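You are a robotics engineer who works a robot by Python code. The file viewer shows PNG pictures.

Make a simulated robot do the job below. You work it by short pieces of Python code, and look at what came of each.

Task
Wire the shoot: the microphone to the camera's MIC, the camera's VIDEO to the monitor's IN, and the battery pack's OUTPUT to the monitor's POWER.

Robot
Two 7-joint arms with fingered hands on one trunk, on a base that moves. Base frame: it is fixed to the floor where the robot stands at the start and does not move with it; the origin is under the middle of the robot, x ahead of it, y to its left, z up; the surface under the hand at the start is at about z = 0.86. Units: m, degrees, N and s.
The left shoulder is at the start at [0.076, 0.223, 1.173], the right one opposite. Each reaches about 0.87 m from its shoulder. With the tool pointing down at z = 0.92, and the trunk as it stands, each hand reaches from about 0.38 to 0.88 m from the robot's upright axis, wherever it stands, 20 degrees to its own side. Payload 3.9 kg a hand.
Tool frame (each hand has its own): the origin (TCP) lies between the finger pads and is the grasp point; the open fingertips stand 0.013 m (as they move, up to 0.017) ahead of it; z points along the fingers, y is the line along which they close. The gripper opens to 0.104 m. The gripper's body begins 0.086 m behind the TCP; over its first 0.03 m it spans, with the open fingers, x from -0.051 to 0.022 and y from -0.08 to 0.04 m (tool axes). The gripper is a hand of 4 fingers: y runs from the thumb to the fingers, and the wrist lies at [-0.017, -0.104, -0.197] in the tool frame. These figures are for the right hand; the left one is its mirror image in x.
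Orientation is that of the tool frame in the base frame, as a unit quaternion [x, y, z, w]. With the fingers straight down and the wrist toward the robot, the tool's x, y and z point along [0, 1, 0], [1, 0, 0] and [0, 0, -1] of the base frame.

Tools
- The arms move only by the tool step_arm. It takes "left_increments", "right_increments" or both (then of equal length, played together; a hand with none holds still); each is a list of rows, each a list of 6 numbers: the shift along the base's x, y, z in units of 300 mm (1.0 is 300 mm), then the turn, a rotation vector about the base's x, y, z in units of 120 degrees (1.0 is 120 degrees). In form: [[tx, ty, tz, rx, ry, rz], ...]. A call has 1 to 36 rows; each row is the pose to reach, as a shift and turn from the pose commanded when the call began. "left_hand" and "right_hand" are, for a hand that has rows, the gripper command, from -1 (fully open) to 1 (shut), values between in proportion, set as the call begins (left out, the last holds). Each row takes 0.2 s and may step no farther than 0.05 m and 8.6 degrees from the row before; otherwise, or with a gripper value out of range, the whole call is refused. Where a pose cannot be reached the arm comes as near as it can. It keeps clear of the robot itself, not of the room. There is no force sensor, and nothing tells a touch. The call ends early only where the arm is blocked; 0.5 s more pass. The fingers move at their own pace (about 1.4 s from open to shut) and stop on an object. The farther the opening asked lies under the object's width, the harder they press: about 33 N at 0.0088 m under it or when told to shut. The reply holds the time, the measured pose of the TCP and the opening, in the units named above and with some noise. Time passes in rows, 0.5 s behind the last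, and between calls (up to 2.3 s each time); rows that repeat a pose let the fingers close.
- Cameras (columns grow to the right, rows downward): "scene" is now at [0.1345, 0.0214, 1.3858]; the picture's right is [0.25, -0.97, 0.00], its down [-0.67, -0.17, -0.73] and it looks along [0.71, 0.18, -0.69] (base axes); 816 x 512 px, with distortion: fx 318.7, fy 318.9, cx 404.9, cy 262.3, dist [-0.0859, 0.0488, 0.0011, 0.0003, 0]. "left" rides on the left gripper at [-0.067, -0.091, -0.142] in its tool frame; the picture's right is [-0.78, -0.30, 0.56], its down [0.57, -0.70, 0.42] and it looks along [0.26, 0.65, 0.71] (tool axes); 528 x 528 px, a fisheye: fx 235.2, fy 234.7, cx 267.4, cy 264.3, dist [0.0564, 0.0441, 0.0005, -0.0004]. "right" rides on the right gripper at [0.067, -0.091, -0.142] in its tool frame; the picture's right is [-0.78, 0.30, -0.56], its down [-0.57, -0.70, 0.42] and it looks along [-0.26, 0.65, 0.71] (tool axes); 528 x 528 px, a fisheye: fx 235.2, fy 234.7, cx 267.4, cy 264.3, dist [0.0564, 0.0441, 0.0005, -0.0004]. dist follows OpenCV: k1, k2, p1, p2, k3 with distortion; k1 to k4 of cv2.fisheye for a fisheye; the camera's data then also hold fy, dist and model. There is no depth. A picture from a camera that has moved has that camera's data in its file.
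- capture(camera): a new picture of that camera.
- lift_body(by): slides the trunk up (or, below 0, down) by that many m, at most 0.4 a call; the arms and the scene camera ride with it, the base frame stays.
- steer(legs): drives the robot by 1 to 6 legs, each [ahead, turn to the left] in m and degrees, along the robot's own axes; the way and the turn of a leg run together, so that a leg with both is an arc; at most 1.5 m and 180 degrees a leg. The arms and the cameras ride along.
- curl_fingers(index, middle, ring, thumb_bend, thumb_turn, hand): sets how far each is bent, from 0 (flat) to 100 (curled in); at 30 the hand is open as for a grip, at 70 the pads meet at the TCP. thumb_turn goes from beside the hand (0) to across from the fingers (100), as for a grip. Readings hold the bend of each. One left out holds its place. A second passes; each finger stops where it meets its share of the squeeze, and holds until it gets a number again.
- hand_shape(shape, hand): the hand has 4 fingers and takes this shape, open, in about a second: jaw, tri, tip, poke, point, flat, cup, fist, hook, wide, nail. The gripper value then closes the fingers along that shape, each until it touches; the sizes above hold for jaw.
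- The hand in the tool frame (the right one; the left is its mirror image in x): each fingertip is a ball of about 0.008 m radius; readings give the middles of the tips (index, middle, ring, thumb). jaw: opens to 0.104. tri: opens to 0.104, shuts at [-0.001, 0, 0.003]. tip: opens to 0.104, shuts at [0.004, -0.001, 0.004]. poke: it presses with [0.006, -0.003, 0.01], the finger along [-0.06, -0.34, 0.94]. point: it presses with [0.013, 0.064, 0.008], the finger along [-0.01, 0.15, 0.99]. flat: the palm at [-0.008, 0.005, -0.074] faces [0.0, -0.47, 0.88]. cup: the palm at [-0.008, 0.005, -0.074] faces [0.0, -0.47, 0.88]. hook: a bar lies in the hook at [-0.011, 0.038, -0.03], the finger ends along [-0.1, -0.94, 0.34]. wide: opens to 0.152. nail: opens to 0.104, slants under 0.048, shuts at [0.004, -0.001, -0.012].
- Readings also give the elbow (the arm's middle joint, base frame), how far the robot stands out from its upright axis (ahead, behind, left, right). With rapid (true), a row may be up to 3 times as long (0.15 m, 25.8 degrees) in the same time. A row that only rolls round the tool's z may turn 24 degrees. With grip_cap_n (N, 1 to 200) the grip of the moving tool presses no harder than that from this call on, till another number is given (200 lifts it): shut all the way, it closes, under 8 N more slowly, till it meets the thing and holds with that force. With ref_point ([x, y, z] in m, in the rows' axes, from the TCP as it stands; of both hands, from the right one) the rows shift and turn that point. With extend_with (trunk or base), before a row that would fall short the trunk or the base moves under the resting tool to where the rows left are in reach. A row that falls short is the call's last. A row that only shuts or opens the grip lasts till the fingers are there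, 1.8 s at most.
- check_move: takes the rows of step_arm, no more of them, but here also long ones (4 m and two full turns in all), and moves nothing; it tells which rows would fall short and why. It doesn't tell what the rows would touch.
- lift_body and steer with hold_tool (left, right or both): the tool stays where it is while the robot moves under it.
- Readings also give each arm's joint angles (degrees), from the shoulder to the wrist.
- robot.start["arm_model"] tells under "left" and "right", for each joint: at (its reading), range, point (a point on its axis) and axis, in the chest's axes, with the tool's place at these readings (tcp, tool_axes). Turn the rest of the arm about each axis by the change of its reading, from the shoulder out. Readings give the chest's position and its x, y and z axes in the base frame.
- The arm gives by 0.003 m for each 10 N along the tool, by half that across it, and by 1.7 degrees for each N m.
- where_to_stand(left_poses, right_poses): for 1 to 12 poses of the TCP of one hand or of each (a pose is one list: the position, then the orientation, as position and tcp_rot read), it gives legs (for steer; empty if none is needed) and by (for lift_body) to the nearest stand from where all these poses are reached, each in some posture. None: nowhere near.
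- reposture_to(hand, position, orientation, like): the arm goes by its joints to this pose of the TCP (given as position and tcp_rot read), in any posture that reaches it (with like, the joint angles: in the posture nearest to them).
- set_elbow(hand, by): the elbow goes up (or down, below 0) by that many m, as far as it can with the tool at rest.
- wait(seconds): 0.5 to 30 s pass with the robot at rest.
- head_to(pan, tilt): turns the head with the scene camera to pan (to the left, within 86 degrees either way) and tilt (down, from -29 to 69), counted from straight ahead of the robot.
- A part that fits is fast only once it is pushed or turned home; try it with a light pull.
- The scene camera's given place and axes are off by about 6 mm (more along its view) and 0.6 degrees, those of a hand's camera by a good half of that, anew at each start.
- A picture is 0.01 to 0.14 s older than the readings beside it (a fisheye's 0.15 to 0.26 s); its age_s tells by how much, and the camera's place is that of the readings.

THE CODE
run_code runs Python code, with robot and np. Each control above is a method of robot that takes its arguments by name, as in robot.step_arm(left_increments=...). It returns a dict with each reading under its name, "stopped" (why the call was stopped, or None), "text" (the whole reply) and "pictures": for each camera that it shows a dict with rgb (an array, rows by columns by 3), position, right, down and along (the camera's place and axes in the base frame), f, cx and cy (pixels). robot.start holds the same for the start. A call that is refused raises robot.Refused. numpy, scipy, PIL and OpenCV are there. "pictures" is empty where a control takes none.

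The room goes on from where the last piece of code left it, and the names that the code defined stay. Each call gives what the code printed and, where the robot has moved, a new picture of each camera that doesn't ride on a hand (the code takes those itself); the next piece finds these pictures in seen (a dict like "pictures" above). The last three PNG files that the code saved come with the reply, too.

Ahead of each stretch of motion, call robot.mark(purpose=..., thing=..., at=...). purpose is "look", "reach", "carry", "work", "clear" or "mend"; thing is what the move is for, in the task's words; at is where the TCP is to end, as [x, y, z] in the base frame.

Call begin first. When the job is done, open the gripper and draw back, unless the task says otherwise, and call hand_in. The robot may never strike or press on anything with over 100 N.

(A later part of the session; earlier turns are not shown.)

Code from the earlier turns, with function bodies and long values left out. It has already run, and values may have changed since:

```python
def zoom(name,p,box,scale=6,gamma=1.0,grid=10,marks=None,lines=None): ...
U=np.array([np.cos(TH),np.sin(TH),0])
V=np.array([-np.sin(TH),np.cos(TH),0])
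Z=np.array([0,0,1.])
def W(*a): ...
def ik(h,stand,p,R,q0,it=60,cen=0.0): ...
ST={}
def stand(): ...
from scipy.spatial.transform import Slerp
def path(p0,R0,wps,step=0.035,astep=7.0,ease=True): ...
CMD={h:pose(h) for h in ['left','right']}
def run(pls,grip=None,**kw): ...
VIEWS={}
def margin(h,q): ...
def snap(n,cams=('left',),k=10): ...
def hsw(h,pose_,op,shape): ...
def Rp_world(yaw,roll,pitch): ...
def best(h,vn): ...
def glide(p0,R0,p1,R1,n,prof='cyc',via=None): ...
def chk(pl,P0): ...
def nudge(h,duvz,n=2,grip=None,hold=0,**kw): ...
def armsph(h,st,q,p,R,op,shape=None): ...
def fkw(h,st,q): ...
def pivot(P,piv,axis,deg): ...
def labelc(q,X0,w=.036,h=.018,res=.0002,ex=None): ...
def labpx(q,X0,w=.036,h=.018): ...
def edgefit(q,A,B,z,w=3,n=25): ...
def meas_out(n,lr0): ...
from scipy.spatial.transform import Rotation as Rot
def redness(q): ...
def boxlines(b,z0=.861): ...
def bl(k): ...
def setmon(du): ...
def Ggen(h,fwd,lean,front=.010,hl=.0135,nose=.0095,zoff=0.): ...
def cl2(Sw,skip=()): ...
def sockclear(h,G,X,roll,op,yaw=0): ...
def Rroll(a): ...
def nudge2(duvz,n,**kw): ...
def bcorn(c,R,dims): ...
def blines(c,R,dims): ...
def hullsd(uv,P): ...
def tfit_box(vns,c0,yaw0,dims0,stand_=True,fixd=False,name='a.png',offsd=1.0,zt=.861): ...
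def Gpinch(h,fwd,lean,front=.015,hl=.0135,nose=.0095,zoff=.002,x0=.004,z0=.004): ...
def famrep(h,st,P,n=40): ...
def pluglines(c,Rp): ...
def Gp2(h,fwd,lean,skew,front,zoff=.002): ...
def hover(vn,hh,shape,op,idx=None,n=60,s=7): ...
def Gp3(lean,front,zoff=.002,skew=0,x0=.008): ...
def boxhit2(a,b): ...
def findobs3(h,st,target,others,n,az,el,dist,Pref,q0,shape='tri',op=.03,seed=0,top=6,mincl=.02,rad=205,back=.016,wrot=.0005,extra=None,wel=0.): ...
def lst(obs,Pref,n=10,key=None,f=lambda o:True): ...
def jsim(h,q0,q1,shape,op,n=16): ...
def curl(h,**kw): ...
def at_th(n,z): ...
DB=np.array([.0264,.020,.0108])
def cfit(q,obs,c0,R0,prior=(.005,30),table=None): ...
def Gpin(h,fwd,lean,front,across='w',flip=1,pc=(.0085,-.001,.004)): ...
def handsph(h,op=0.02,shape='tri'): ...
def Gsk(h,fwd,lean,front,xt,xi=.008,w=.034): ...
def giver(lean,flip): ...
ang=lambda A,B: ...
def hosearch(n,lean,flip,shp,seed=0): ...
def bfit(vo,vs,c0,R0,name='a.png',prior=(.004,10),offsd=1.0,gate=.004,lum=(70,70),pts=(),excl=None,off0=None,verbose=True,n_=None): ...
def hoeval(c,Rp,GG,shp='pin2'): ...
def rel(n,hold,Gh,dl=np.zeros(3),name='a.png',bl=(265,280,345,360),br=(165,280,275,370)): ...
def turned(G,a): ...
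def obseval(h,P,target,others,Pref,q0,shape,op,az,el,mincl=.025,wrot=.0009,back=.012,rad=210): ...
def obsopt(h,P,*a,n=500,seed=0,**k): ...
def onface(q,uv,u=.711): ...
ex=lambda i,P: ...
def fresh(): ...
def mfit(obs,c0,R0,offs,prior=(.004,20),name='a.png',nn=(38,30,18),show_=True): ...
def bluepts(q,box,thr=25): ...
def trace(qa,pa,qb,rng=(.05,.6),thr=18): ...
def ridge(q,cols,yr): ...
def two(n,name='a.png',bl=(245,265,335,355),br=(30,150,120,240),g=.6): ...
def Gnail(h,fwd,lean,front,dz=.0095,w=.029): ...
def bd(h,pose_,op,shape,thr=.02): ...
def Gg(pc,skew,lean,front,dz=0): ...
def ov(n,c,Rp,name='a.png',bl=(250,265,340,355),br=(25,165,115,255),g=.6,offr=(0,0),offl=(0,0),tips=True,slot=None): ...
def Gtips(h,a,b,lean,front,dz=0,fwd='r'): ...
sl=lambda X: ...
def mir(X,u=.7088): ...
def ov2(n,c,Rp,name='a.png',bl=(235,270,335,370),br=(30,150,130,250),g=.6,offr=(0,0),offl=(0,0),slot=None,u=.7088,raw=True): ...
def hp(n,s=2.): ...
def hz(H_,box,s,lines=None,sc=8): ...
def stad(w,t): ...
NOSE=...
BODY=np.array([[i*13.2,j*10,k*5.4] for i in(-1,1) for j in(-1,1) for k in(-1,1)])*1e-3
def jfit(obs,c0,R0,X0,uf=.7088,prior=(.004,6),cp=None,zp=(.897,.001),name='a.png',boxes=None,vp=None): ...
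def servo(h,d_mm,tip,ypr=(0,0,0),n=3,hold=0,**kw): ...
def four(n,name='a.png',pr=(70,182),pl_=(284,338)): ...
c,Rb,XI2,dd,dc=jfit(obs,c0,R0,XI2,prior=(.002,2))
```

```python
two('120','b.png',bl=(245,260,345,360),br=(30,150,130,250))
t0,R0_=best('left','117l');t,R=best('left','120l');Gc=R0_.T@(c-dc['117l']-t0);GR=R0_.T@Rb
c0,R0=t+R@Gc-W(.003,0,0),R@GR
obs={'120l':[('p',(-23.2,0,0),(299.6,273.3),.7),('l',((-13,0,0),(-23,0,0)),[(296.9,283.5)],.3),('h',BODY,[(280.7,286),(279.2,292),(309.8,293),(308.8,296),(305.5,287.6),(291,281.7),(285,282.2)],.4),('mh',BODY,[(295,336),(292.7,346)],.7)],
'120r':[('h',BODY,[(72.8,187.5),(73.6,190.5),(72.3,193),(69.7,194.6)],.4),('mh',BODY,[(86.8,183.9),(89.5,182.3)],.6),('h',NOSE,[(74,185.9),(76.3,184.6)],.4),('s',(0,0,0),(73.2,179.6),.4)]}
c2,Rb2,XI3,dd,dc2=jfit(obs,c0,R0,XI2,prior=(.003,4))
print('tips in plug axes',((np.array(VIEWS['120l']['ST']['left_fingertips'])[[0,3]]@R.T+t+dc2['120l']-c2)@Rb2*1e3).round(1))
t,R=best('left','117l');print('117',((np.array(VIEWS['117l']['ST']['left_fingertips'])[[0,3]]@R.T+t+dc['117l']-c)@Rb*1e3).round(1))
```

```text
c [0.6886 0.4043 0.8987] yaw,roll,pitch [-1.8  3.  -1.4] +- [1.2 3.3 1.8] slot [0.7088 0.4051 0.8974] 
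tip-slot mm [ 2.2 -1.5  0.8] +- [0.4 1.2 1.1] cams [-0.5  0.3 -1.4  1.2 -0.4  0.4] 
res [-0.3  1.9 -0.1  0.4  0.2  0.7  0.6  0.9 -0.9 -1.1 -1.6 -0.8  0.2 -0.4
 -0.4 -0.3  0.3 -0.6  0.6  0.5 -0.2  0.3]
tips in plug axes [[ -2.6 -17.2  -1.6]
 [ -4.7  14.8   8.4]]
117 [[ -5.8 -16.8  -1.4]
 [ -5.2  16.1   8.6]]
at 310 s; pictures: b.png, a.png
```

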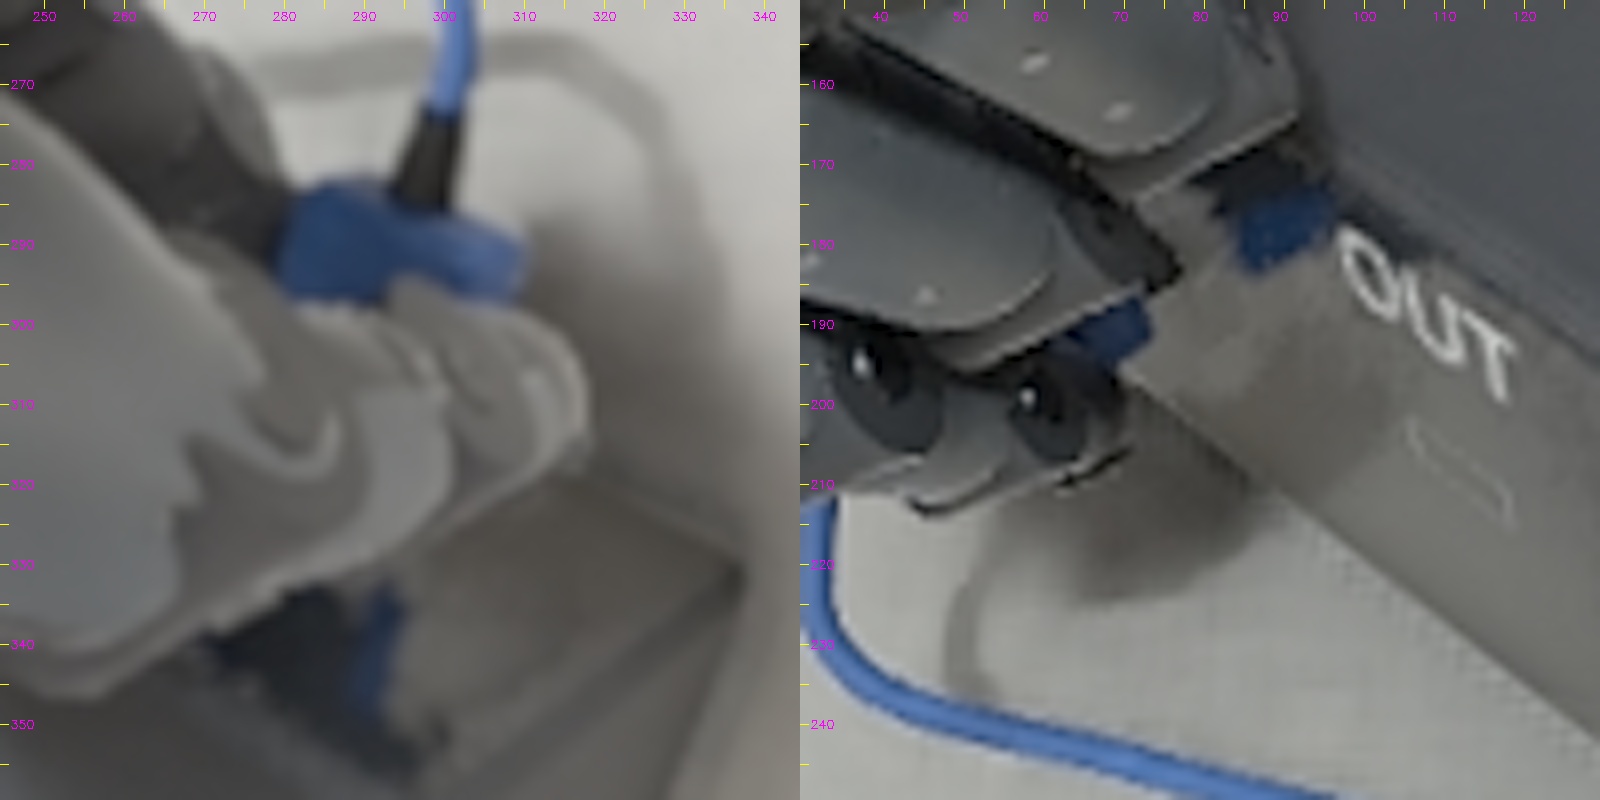

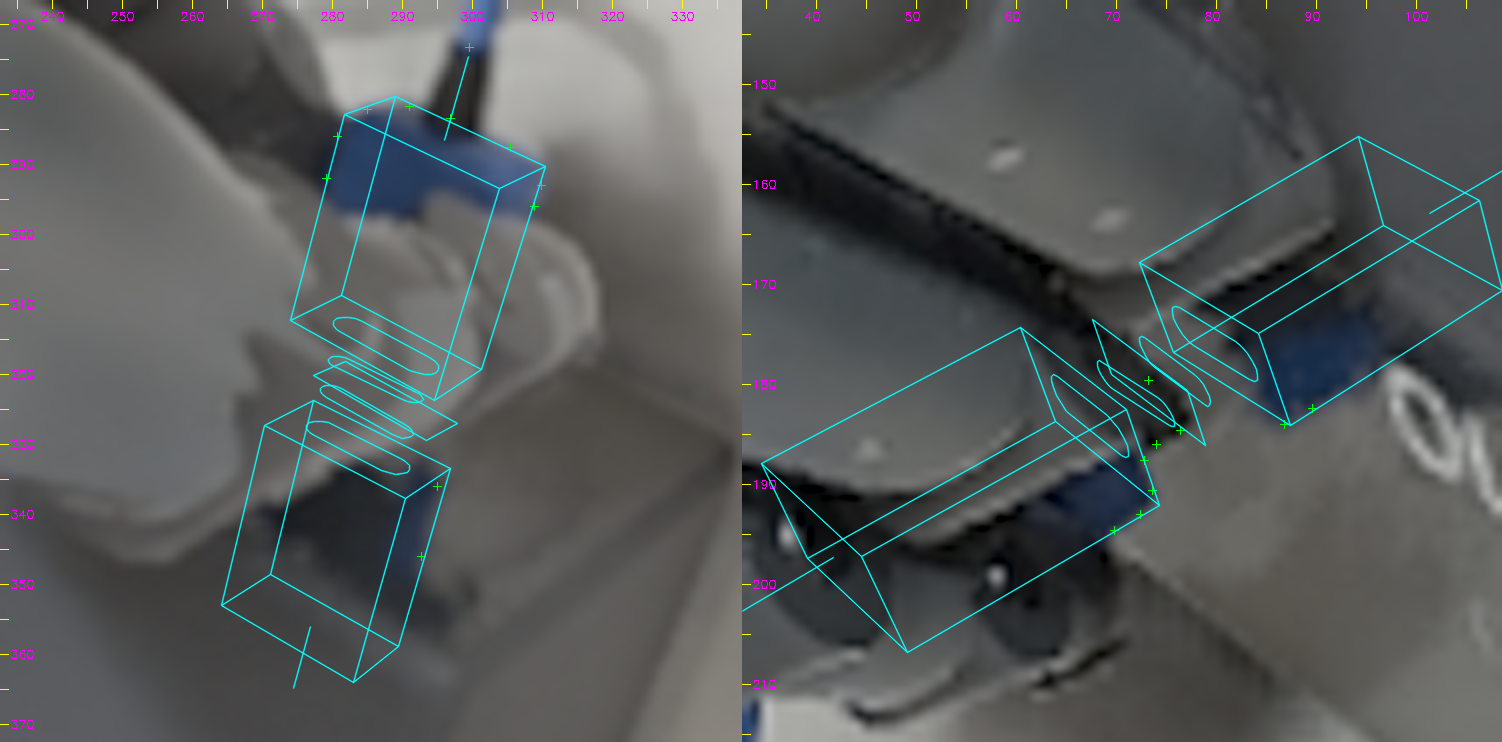

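```python
nudge('left',(-3.3,-.8,-.3),2)
print(ST['left_bend'],ST['left_fingertips'])
snap('121',('left','right'),8);four('121')
```

```text
left t 310.5 uvz [0.6952 0.3968 0.9141] err mm [0.3 1.9 1.1] rot err [0.07 0.17 0.17] open 0.019 q [67.3, 43.8, -82.3, 86.5, 86.6, -49.1, -73.5] elbow [0.41 0.67 1.25] chest z 1.3038
["left joints allow a turn about the tool's z of: [170.0, -160.0]"]
[60.0, 100.0, 100.0, 71.0, 84.0] [[-0.008, 0.0169, 0.0066], [0.0123, -0.0068, -0.0566], [0.0303, -0.0094, -0.0606], [-0.0234, -0.013, 0.0024]]
at 310 s; pictures: scene, a.png, b.png
```

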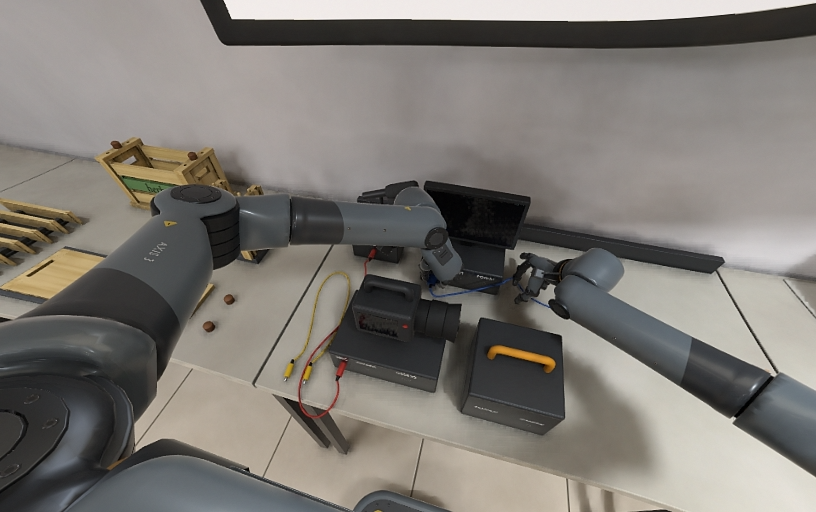

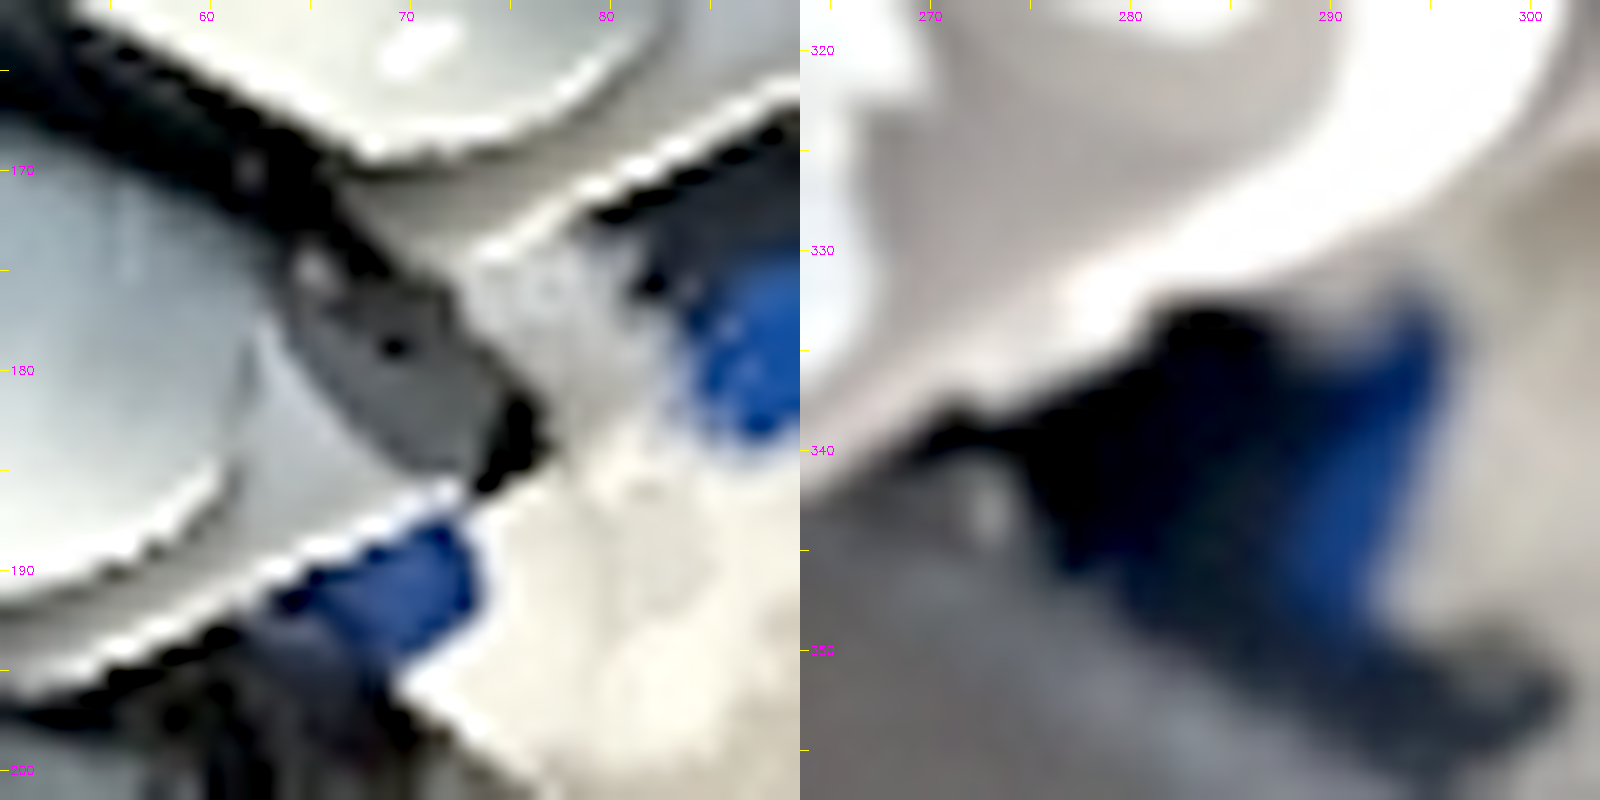

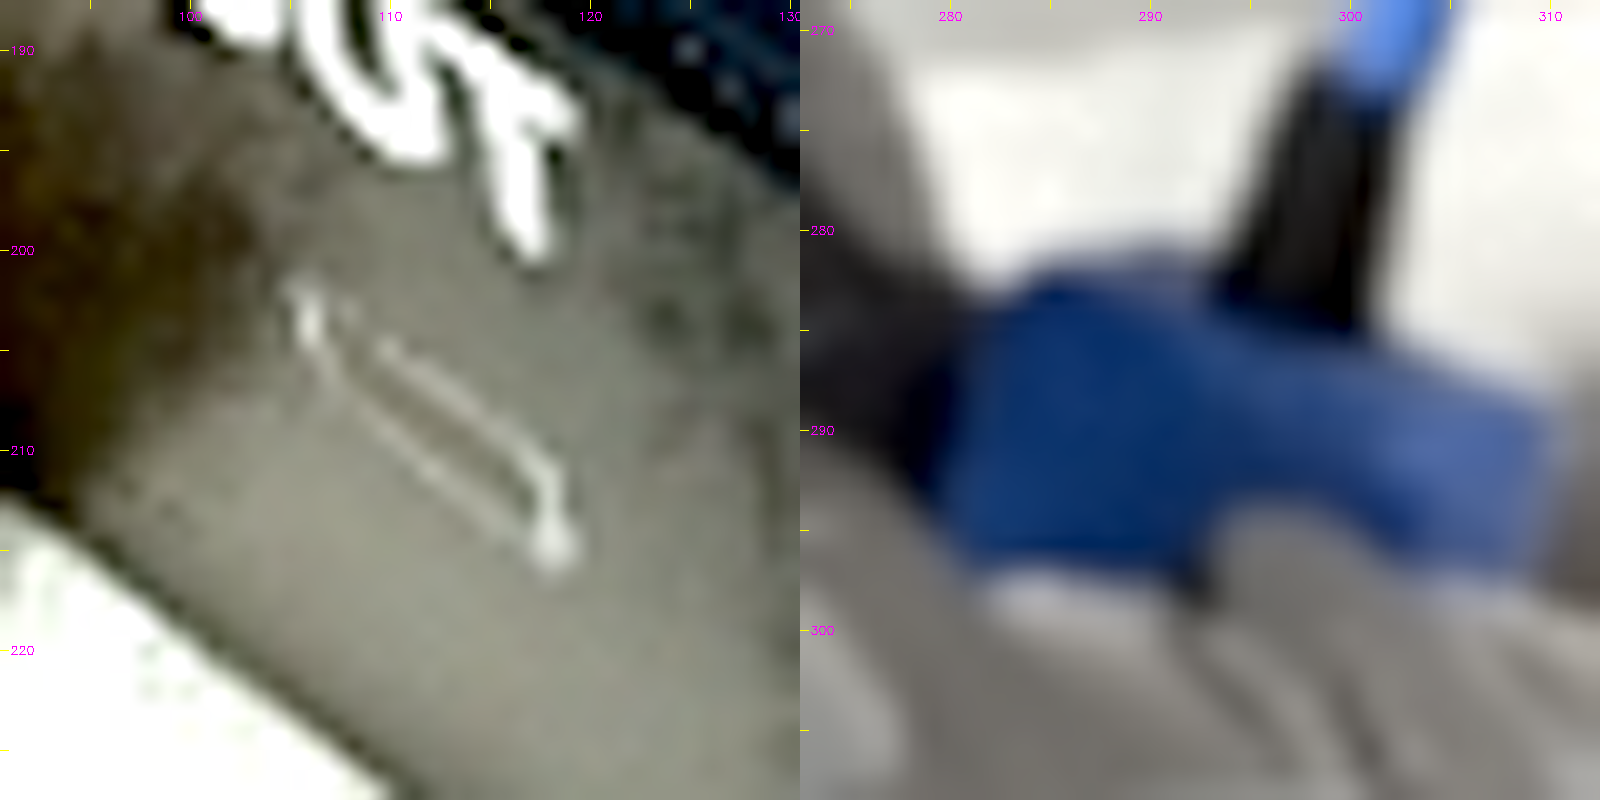

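```python
p,R=CMD['left']
run({'left':[(p+W(d*1e-3,-.0003,-.0003),R) for d in(1.5,2.5,3.5,5,6.5)]},grip_cap_n=25)
print(ST['left_bend'],ST['left_fingertips'])
snap('122',('left','right'),4);four('122')
```

```text
left t 311.9 uvz [0.7013 0.3955 0.9122] err mm [-0.1  0.8 -0.5] rot err [0.07 0.17 0.17] open 0.019 q [67.4, 42.7, -82.0, 84.5, 87.3, -49.4, -74.7] elbow [0.42 0.66 1.25] chest z 1.3038
["left joints allow a turn about the tool's z of: [160.0, -160.0]"]
[64.0, 100.0, 100.0, 67.0, 85.0] [[-0.0083, 0.0138, 0.0047], [0.0123, -0.0068, -0.0566], [0.0303, -0.0094, -0.0606], [-0.0215, -0.0168, 0.0033]]
at 312 s; pictures: scene, a.png, b.png
```

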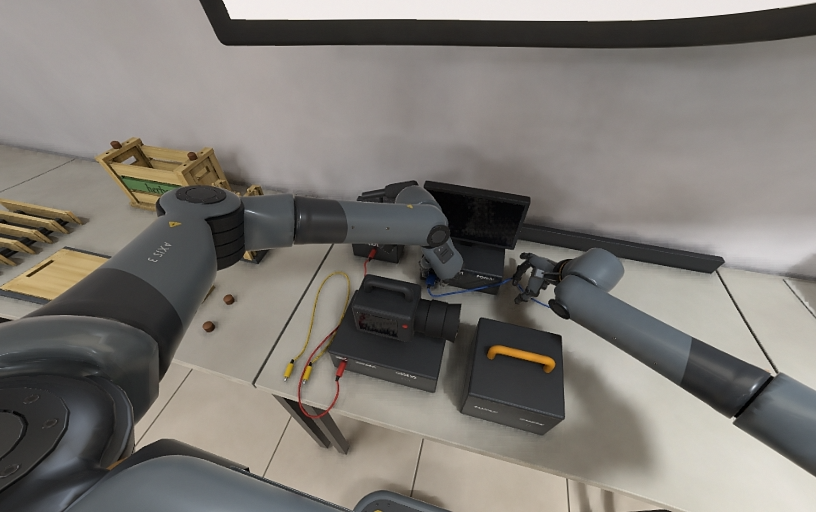

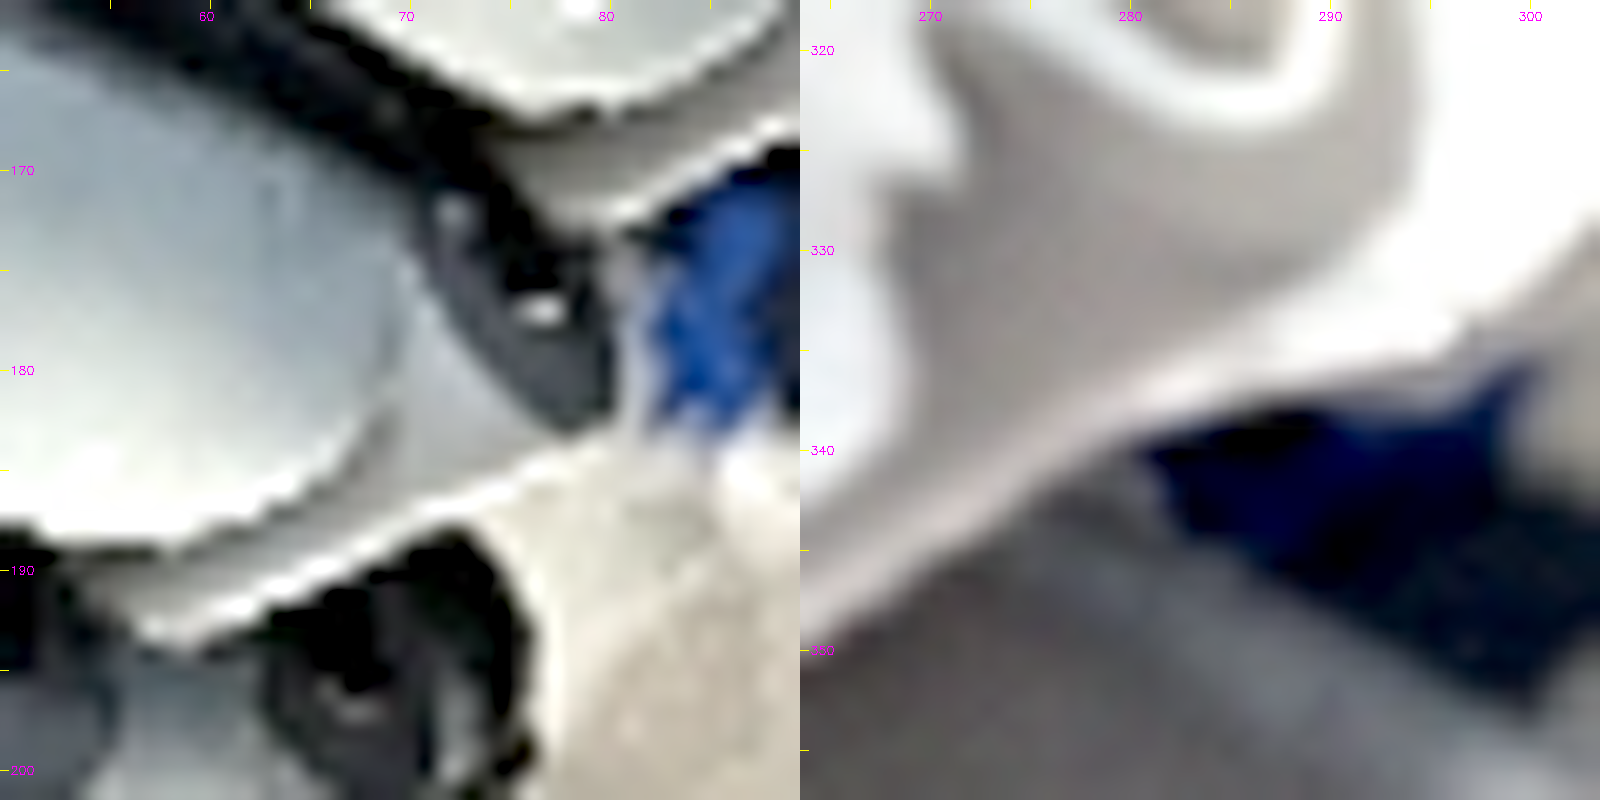

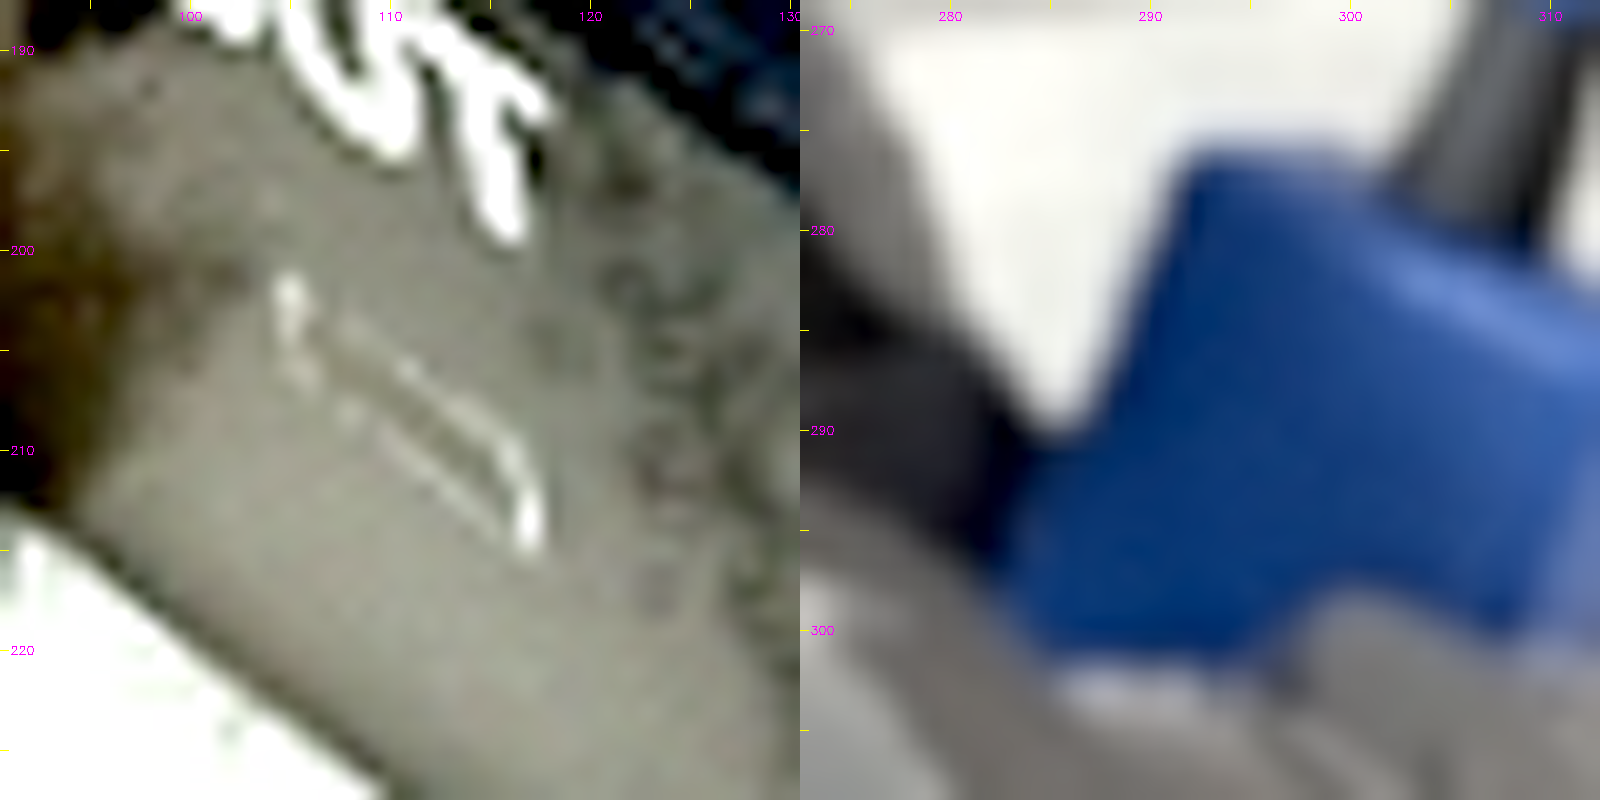

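```python
two('122','a.png',bl=(245,250,355,360),br=(20,140,130,250))
VIEWS['122s']=dict(seen['scene']);VIEWS['122s']['rgbf']=VIEWS['122s']['rgb'].astype(np.float32)
zoom('b.png',VIEWS['122s'],(400,250,480,310),14,.6,grid=5);
```

```text
at 312 s; pictures: a.png, b.png
```

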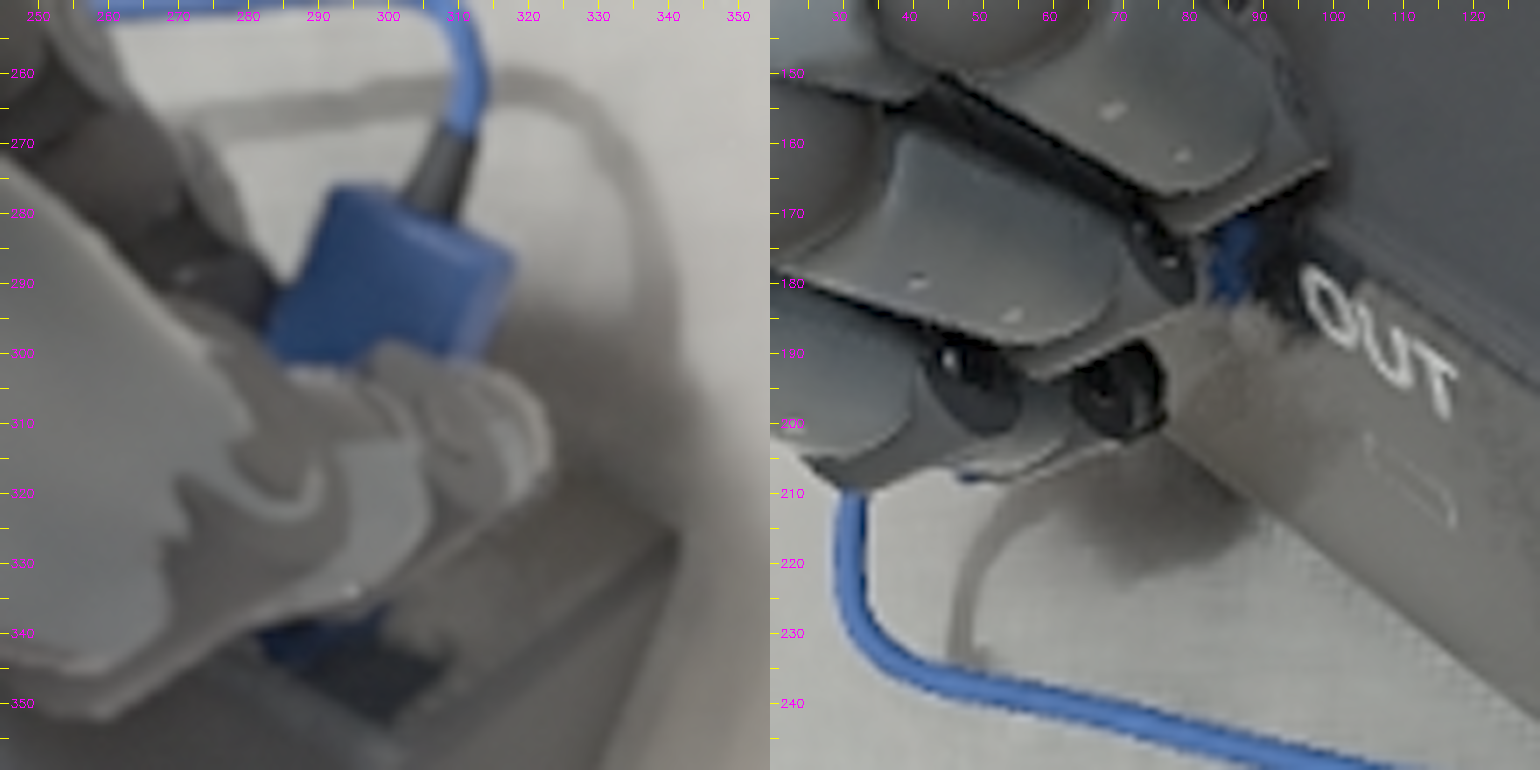

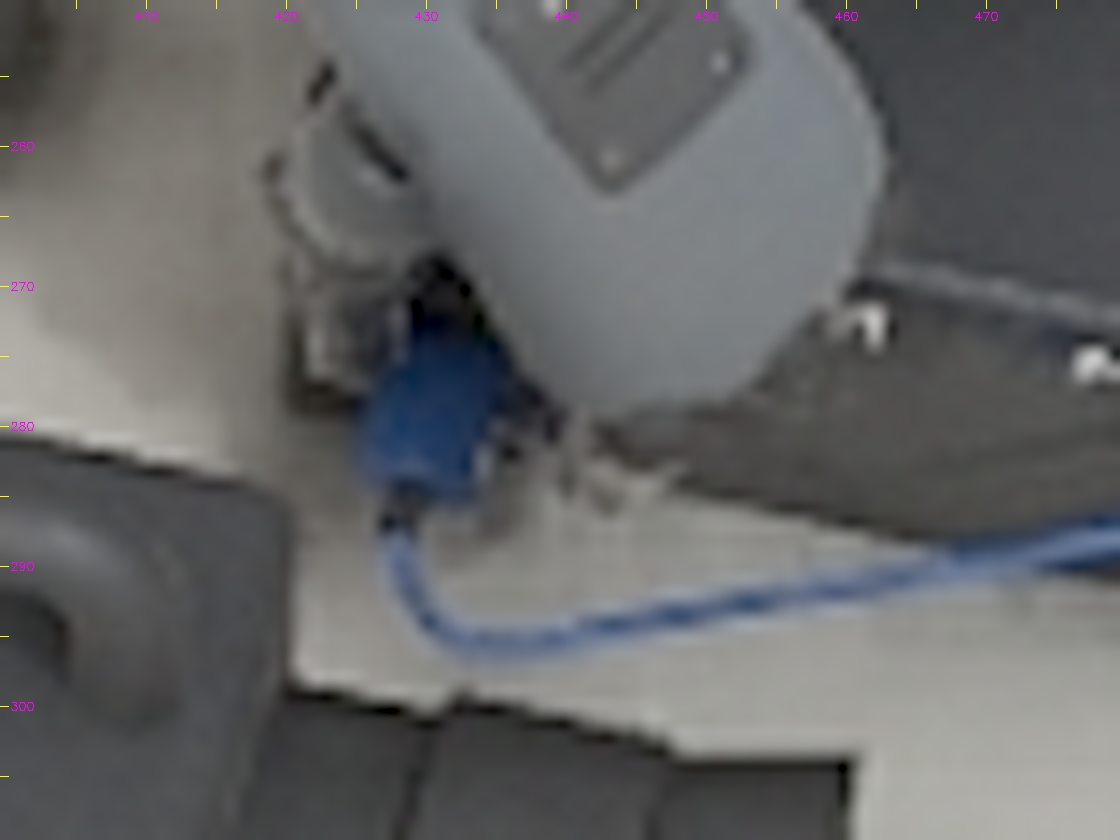

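```python
snap('123',('left','right','scene'),6)
t,R=best('left','123l')
obs={'123l':[('p',(-23.2,0,0),(310.3,268.8),.7),('l',((-13,0,0),(-23,0,0)),[(306.8,278.5)],.3),('h',BODY,[(291,278),(287.3,289),(283,297),(317.3,289),(313.5,298),(314,283.3),(300,276.2),(294,275.8)],.4),('mh',BODY,[(299.8,336.5)],.9)],
'123r':[('mh',BODY,[(84.5,183.6)],.8),('s',(0,0,0),(72.1,179.5),.4),('p',(-13.2,-10,-5.4),(47.5,208),1.5)],
'123s':[('p',(-23.2,0,0),(427.8,287.5),.5),('h',BODY,[(425.2,282),(426.5,277),(433,284.5),(432,286)],.5)]}
c3,Rb3,XI3,dd,dc3=jfit(obs,c2+W(0,.002,0),Rp_world(-7,2,0),XI2,prior=(.002,6),cp={'123s':.004})
print('tips in plug axes',((np.array(VIEWS['123l']['ST']['left_fingertips'])[[0,3]]@R.T+t+dc3['123l']-c3)@Rb3*1e3).round(1))
two('123','b.png',bl=(245,250,355,360),br=(20,140,130,250))
```

```text
c [0.6887 0.4064 0.8958] yaw,roll,pitch [-6.   8.   4.6] +- [1.3 3.2 2.8] slot [0.7088 0.4058 0.8972] 
tip-slot mm [ 2.1 -1.8  0.4] +- [0.8 2.6 1.6] cams [ 0.1  0.3  1.1  1.5 -0.4  0.2  1.2 -0.7  1.1] 
res [ 0.2  0.8  0.5  0.1 -1.7  0.7 -0.7 -0.1  0.   0.  -0.4 -1.2  0.6 -0.1
  0.1  0.3  0.2 -0.5 -0.6 -0.8  0.4 -1.1  0.2]
tips in plug axes [[  4.9 -17.1   2.1]
 [  4.4  13.6  15. ]]
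at 312 s; pictures: a.png, b.png
```

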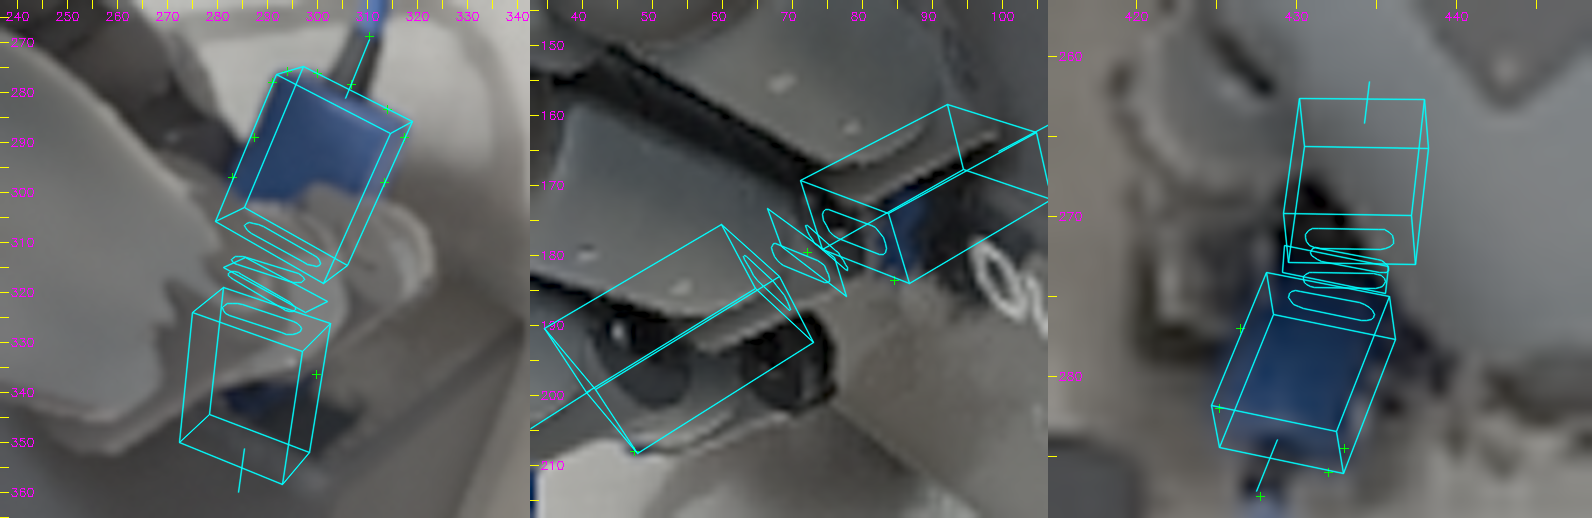

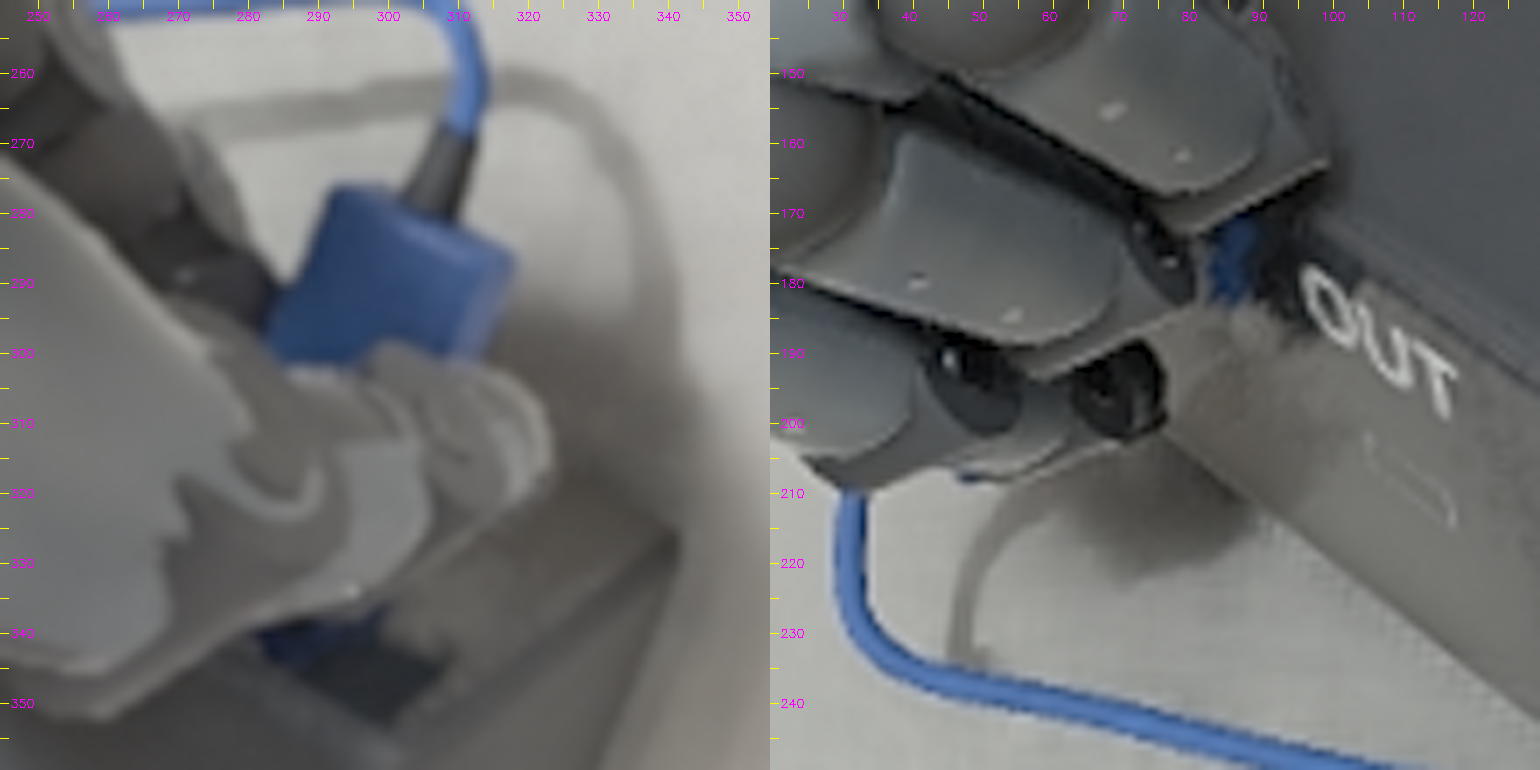

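```python
_hs7=handsph
def handsph(h,op=.02,shape='tri'):
    if shape=='push':
        sg=1 if h=='right' else -1;S_=_hs7(h,op,'tri').copy()
        S_[5:9]=np.array([[sg*.048,.01,-.035,.012],[sg*.045,-.008,-.055,.014],[sg*.032,-.022,-.072,.017],[sg*.015,-.032,-.085,.018]]);return S_
    return _hs7(h,op,shape)
print((handsph('left',.012,'tri')*1e3).round(0)[:20])
def Ppush(h,a,b,mid,tilt):
    """a index, b middle tip centres (tool); both at one u and z, pads toward +u; tilt: fingers point down and forward"""
    a=np.array(a);b=np.array(b);e=(b-a)/np.linalg.norm(b-a);z=np.array([0,0,1.]);z=z-e*(z@e);z/=np.linalg.norm(z)
    t_=np.radians(tilt);ew=-V if h=='left' else V;zw=-Z*np.cos(t_)+U*np.sin(t_)
    R=np.stack([ew,zw,np.cross(ew,zw)],1)@np.stack([e,z,np.cross(e,z)],1).T
    return mid-R@(a+b)/2,R
st=stand();qL=np.array(ST['left_joint angles'])
for dy in(0,.004,.008):
  for tilt in(10,20,30,40):
    a_,b_=(-.008,.013,.0045),(.011,.013+dy,.004)
    P1=Ppush('left',a_,b_,W(.6755-.012,.405,.9025),tilt);P2=Ppush('left',a_,b_,W(.6824-.006,.405,.9025),tilt)
    q=qL
    for P in glide(*CMD['left'],*P1,8): q,e,pts=ik('left',st,*P,q)
    r=cl2(armsph('left',st,q,*P1,.012,'push'))
    print(dy,tilt,'ang %.0f'%np.degrees(Rot.from_matrix(P1[1]@CMD['left'][1].T).magnitude()),'err %.4f'%e,'margin %.0f'%margin('left',q),q.round(),{k:(round(float(v[0])*1e3),v[1]) for k,v in r.items() if v[0]<.03 and k!='table'},bd('left',P2,.012,'push',.03))
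```

```text
[[ -8.  14.   3.   8.]
 [ -9.  24. -14.  10.]
 [ -9.  34. -34.  12.]
 [-12.  30. -52.  11.]
 [-12.  28. -76.  14.]
 [ -1. -14.   2.   9.]
 [ -1. -24. -18.  11.]
 [ -0. -31. -45.  15.]
 [ -0. -34. -70.  17.]
 [ -0. -35. -90.  18.]
 [ 11.  14.   4.   8.]
 [ 11.  24. -14.  10.]
 [ 11.  34. -34.  12.]
 [ 11.  30. -52.  11.]
 [ 11.  28. -76.  14.]
 [ 33.  25. -40.  10.]
 [ 32.   0. -44.  10.]
 [ 30.  -4. -63.   9.]
 [ 34.  25. -58.  10.]
 [ 34.  24. -78.  13.]]
0 10 ang 61 err 0.0001 margin 21 [  75.   15.  -83.   40.  104.  -94. -142.] {'screen': (-11, 30), 'mictop': (9, 27)} {'mon': (23.4, 16), 'screen': (-10.3, 26), 'mictop': (-0.6, 27)}
0 20 ang 58 err 0.0000 margin 32 [  75.   28.  -86.   66.   99.  -83. -129.] {'screen': (26, 30)} {'mon': (25.3, 10), 'screen': (27.5, 26), 'mictop': (25.1, 27)}
0 30 ang 57 err 0.0000 margin 42 [  75.   36.  -89.   81.   91.  -73. -119.] {'cam': (26, 3)} {'mon': (25.3, 10)}
0 40 ang 57 err 0.0000 margin 50 [  75.   41.  -94.   93.   79.  -65. -108.] {'cam': (12, 14)} {'cam': (21.4, 4), 'mon': (25.2, 10)}
0.004 10 ang 50 err 0.0000 margin 24 [  74.   19.  -80.   43.  107.  -91. -133.] {'mon': (28, 16), 'screen': (-13, 30), 'mictop': (18, 27)} {'mon': (18.3, 16), 'screen': (-11.1, 26), 'mictop': (5.2, 27)}
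0.004 20 ang 46 err 0.0000 margin 36 [  73.   32.  -83.   68.  101.  -79. -122.] {'screen': (25, 30)} {'mon': (21.6, 10), 'screen': (26.3, 26)}
0.004 30 ang 45 err 0.0000 margin 47 [  73.   39.  -86.   83.   92.  -68. -113.] {'cam': (25, 3)} {'mon': (21.9, 10)}
0.004 40 ang 45 err 0.0000 margin 50 [  73.   45.  -91.   94.   80.  -60. -102.] {'cam': (12, 4)} {'cam': (20.9, 4), 'mon': (22.2, 10)}
0.008 10 ang 40 err 0.0000 margin 28 [  72.   24.  -78.   48.  109.  -87. -124.] {'mon': (24, 16), 'screen': (-11, 30), 'mictop': (22, 30)} {'mon': (15.2, 16), 'screen': (-9.6, 26), 'mictop': (22.5, 27)}
0.008 20 ang 36 err 0.0000 margin 41 [  71.   35.  -81.   70.  103.  -74. -115.] {'screen': (27, 30)} {'mon': (18.4, 10), 'screen': (28.1, 26)}
0.008 30 ang 34 err 0.0000 margin 51 [  70.   43.  -84.   85.   93.  -64. -106.] {'cam': (26, 3)} {'mon': (18.8, 10)}
0.008 40 ang 35 err 0.0000 margin 47 [ 70.  48. -89.  97.  80. -54. -96.] {'cam': (12, 4)} {'cam': (21.1, 4), 'mon': (19.5, 10)}
at 312 s; pictures: none, as the robot has not moved
```

```python
a_,b_=(-.008,.013,.0045),(.011,.020,.004)
Pup=Ppush('left',a_,b_,W(.6755-.016,.406,.928),28)
p,R=CMD['left']
pl=path(p,R,[(p+W(-.002,-.003,.008),R),(p+W(-.008,-.004,.020),Slerp([0,1],Rot.from_matrix([R,Pup[1]]))(.12).as_matrix()),Pup],step=.010,astep=7)
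print(len(pl),chk(pl,CMD['left']))
def plugd(h,P,op,shape,c,Rp):
    Sw=hsw(h,P,op,shape);X=(Sw[:,:3]-c)@Rp;d=np.linalg.norm(np.maximum(0,np.abs(X)-DB/2),axis=1)-Sw[:,3];return round(d.min()*1e3,1),int(d.argmin())
print([(plugd('left',P,.016,'pinx21',c3,Rb3),bd('left',P,.016,'pinx21')) for P in [CMD['left']]+pl])
robot.mark(purpose='mend',thing="video plug hanging in the monitor's IN",at=list(Pup[0]))
run({'left':pl})
curl('left',index=66,middle=60,thumb_bend=30,thumb_turn=5)
snap('124',('left','right'),6)
two('124','a.png',bl=(220,230,360,370),br=(10,140,120,250))
```

```text
9 (np.float64(0.009), np.float64(6.5))
[((np.float64(1.3), 5), {'mon': (7.5, 5)}), ((np.float64(5.0), 5), {'mon': (8.3, 5)}), ((np.float64(10.4), 0), {'mon': (10.8, 5)}), ((np.float64(16.2), 0), {'mon': (13.8, 5)}), ((np.float64(17.2), 0), {'mon': (15.0, 5)}), ((np.float64(17.5), 0), {'mon': (16.8, 5)}), ((np.float64(18.6), 0), {'mon': (18.9, 5)}), ((np.float64(22.2), 0), {}), ((np.float64(24.9), 0), {}), ((np.float64(26.3), 0), {})]
left t 314.0 uvz [0.6708 0.4143 0.9387] err mm [ 0.2  1.3 -0.2] rot err [-0.19 -0.1  -0.05] open 0.0121 q [71.9, 43.4, -82.1, 86.1, 95.6, -68.7, -108.2] elbow [0.42 0.65 1.27] chest z 1.3047
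["left joints allow a turn about the tool's z of: [150.0, -190.0]"]
t 315.3 fingers [66.0, 84.0, 100.0, 37.0, 56.0] [[-0.0077, 0.0134, 0.0042], [0.0109, 0.0005, -0.0313], [0.0303, -0.0094, -0.0606], [-0.0613, -0.0586, -0.0148]] 0.0761 []
at 315 s; pictures: scene, a.png
```

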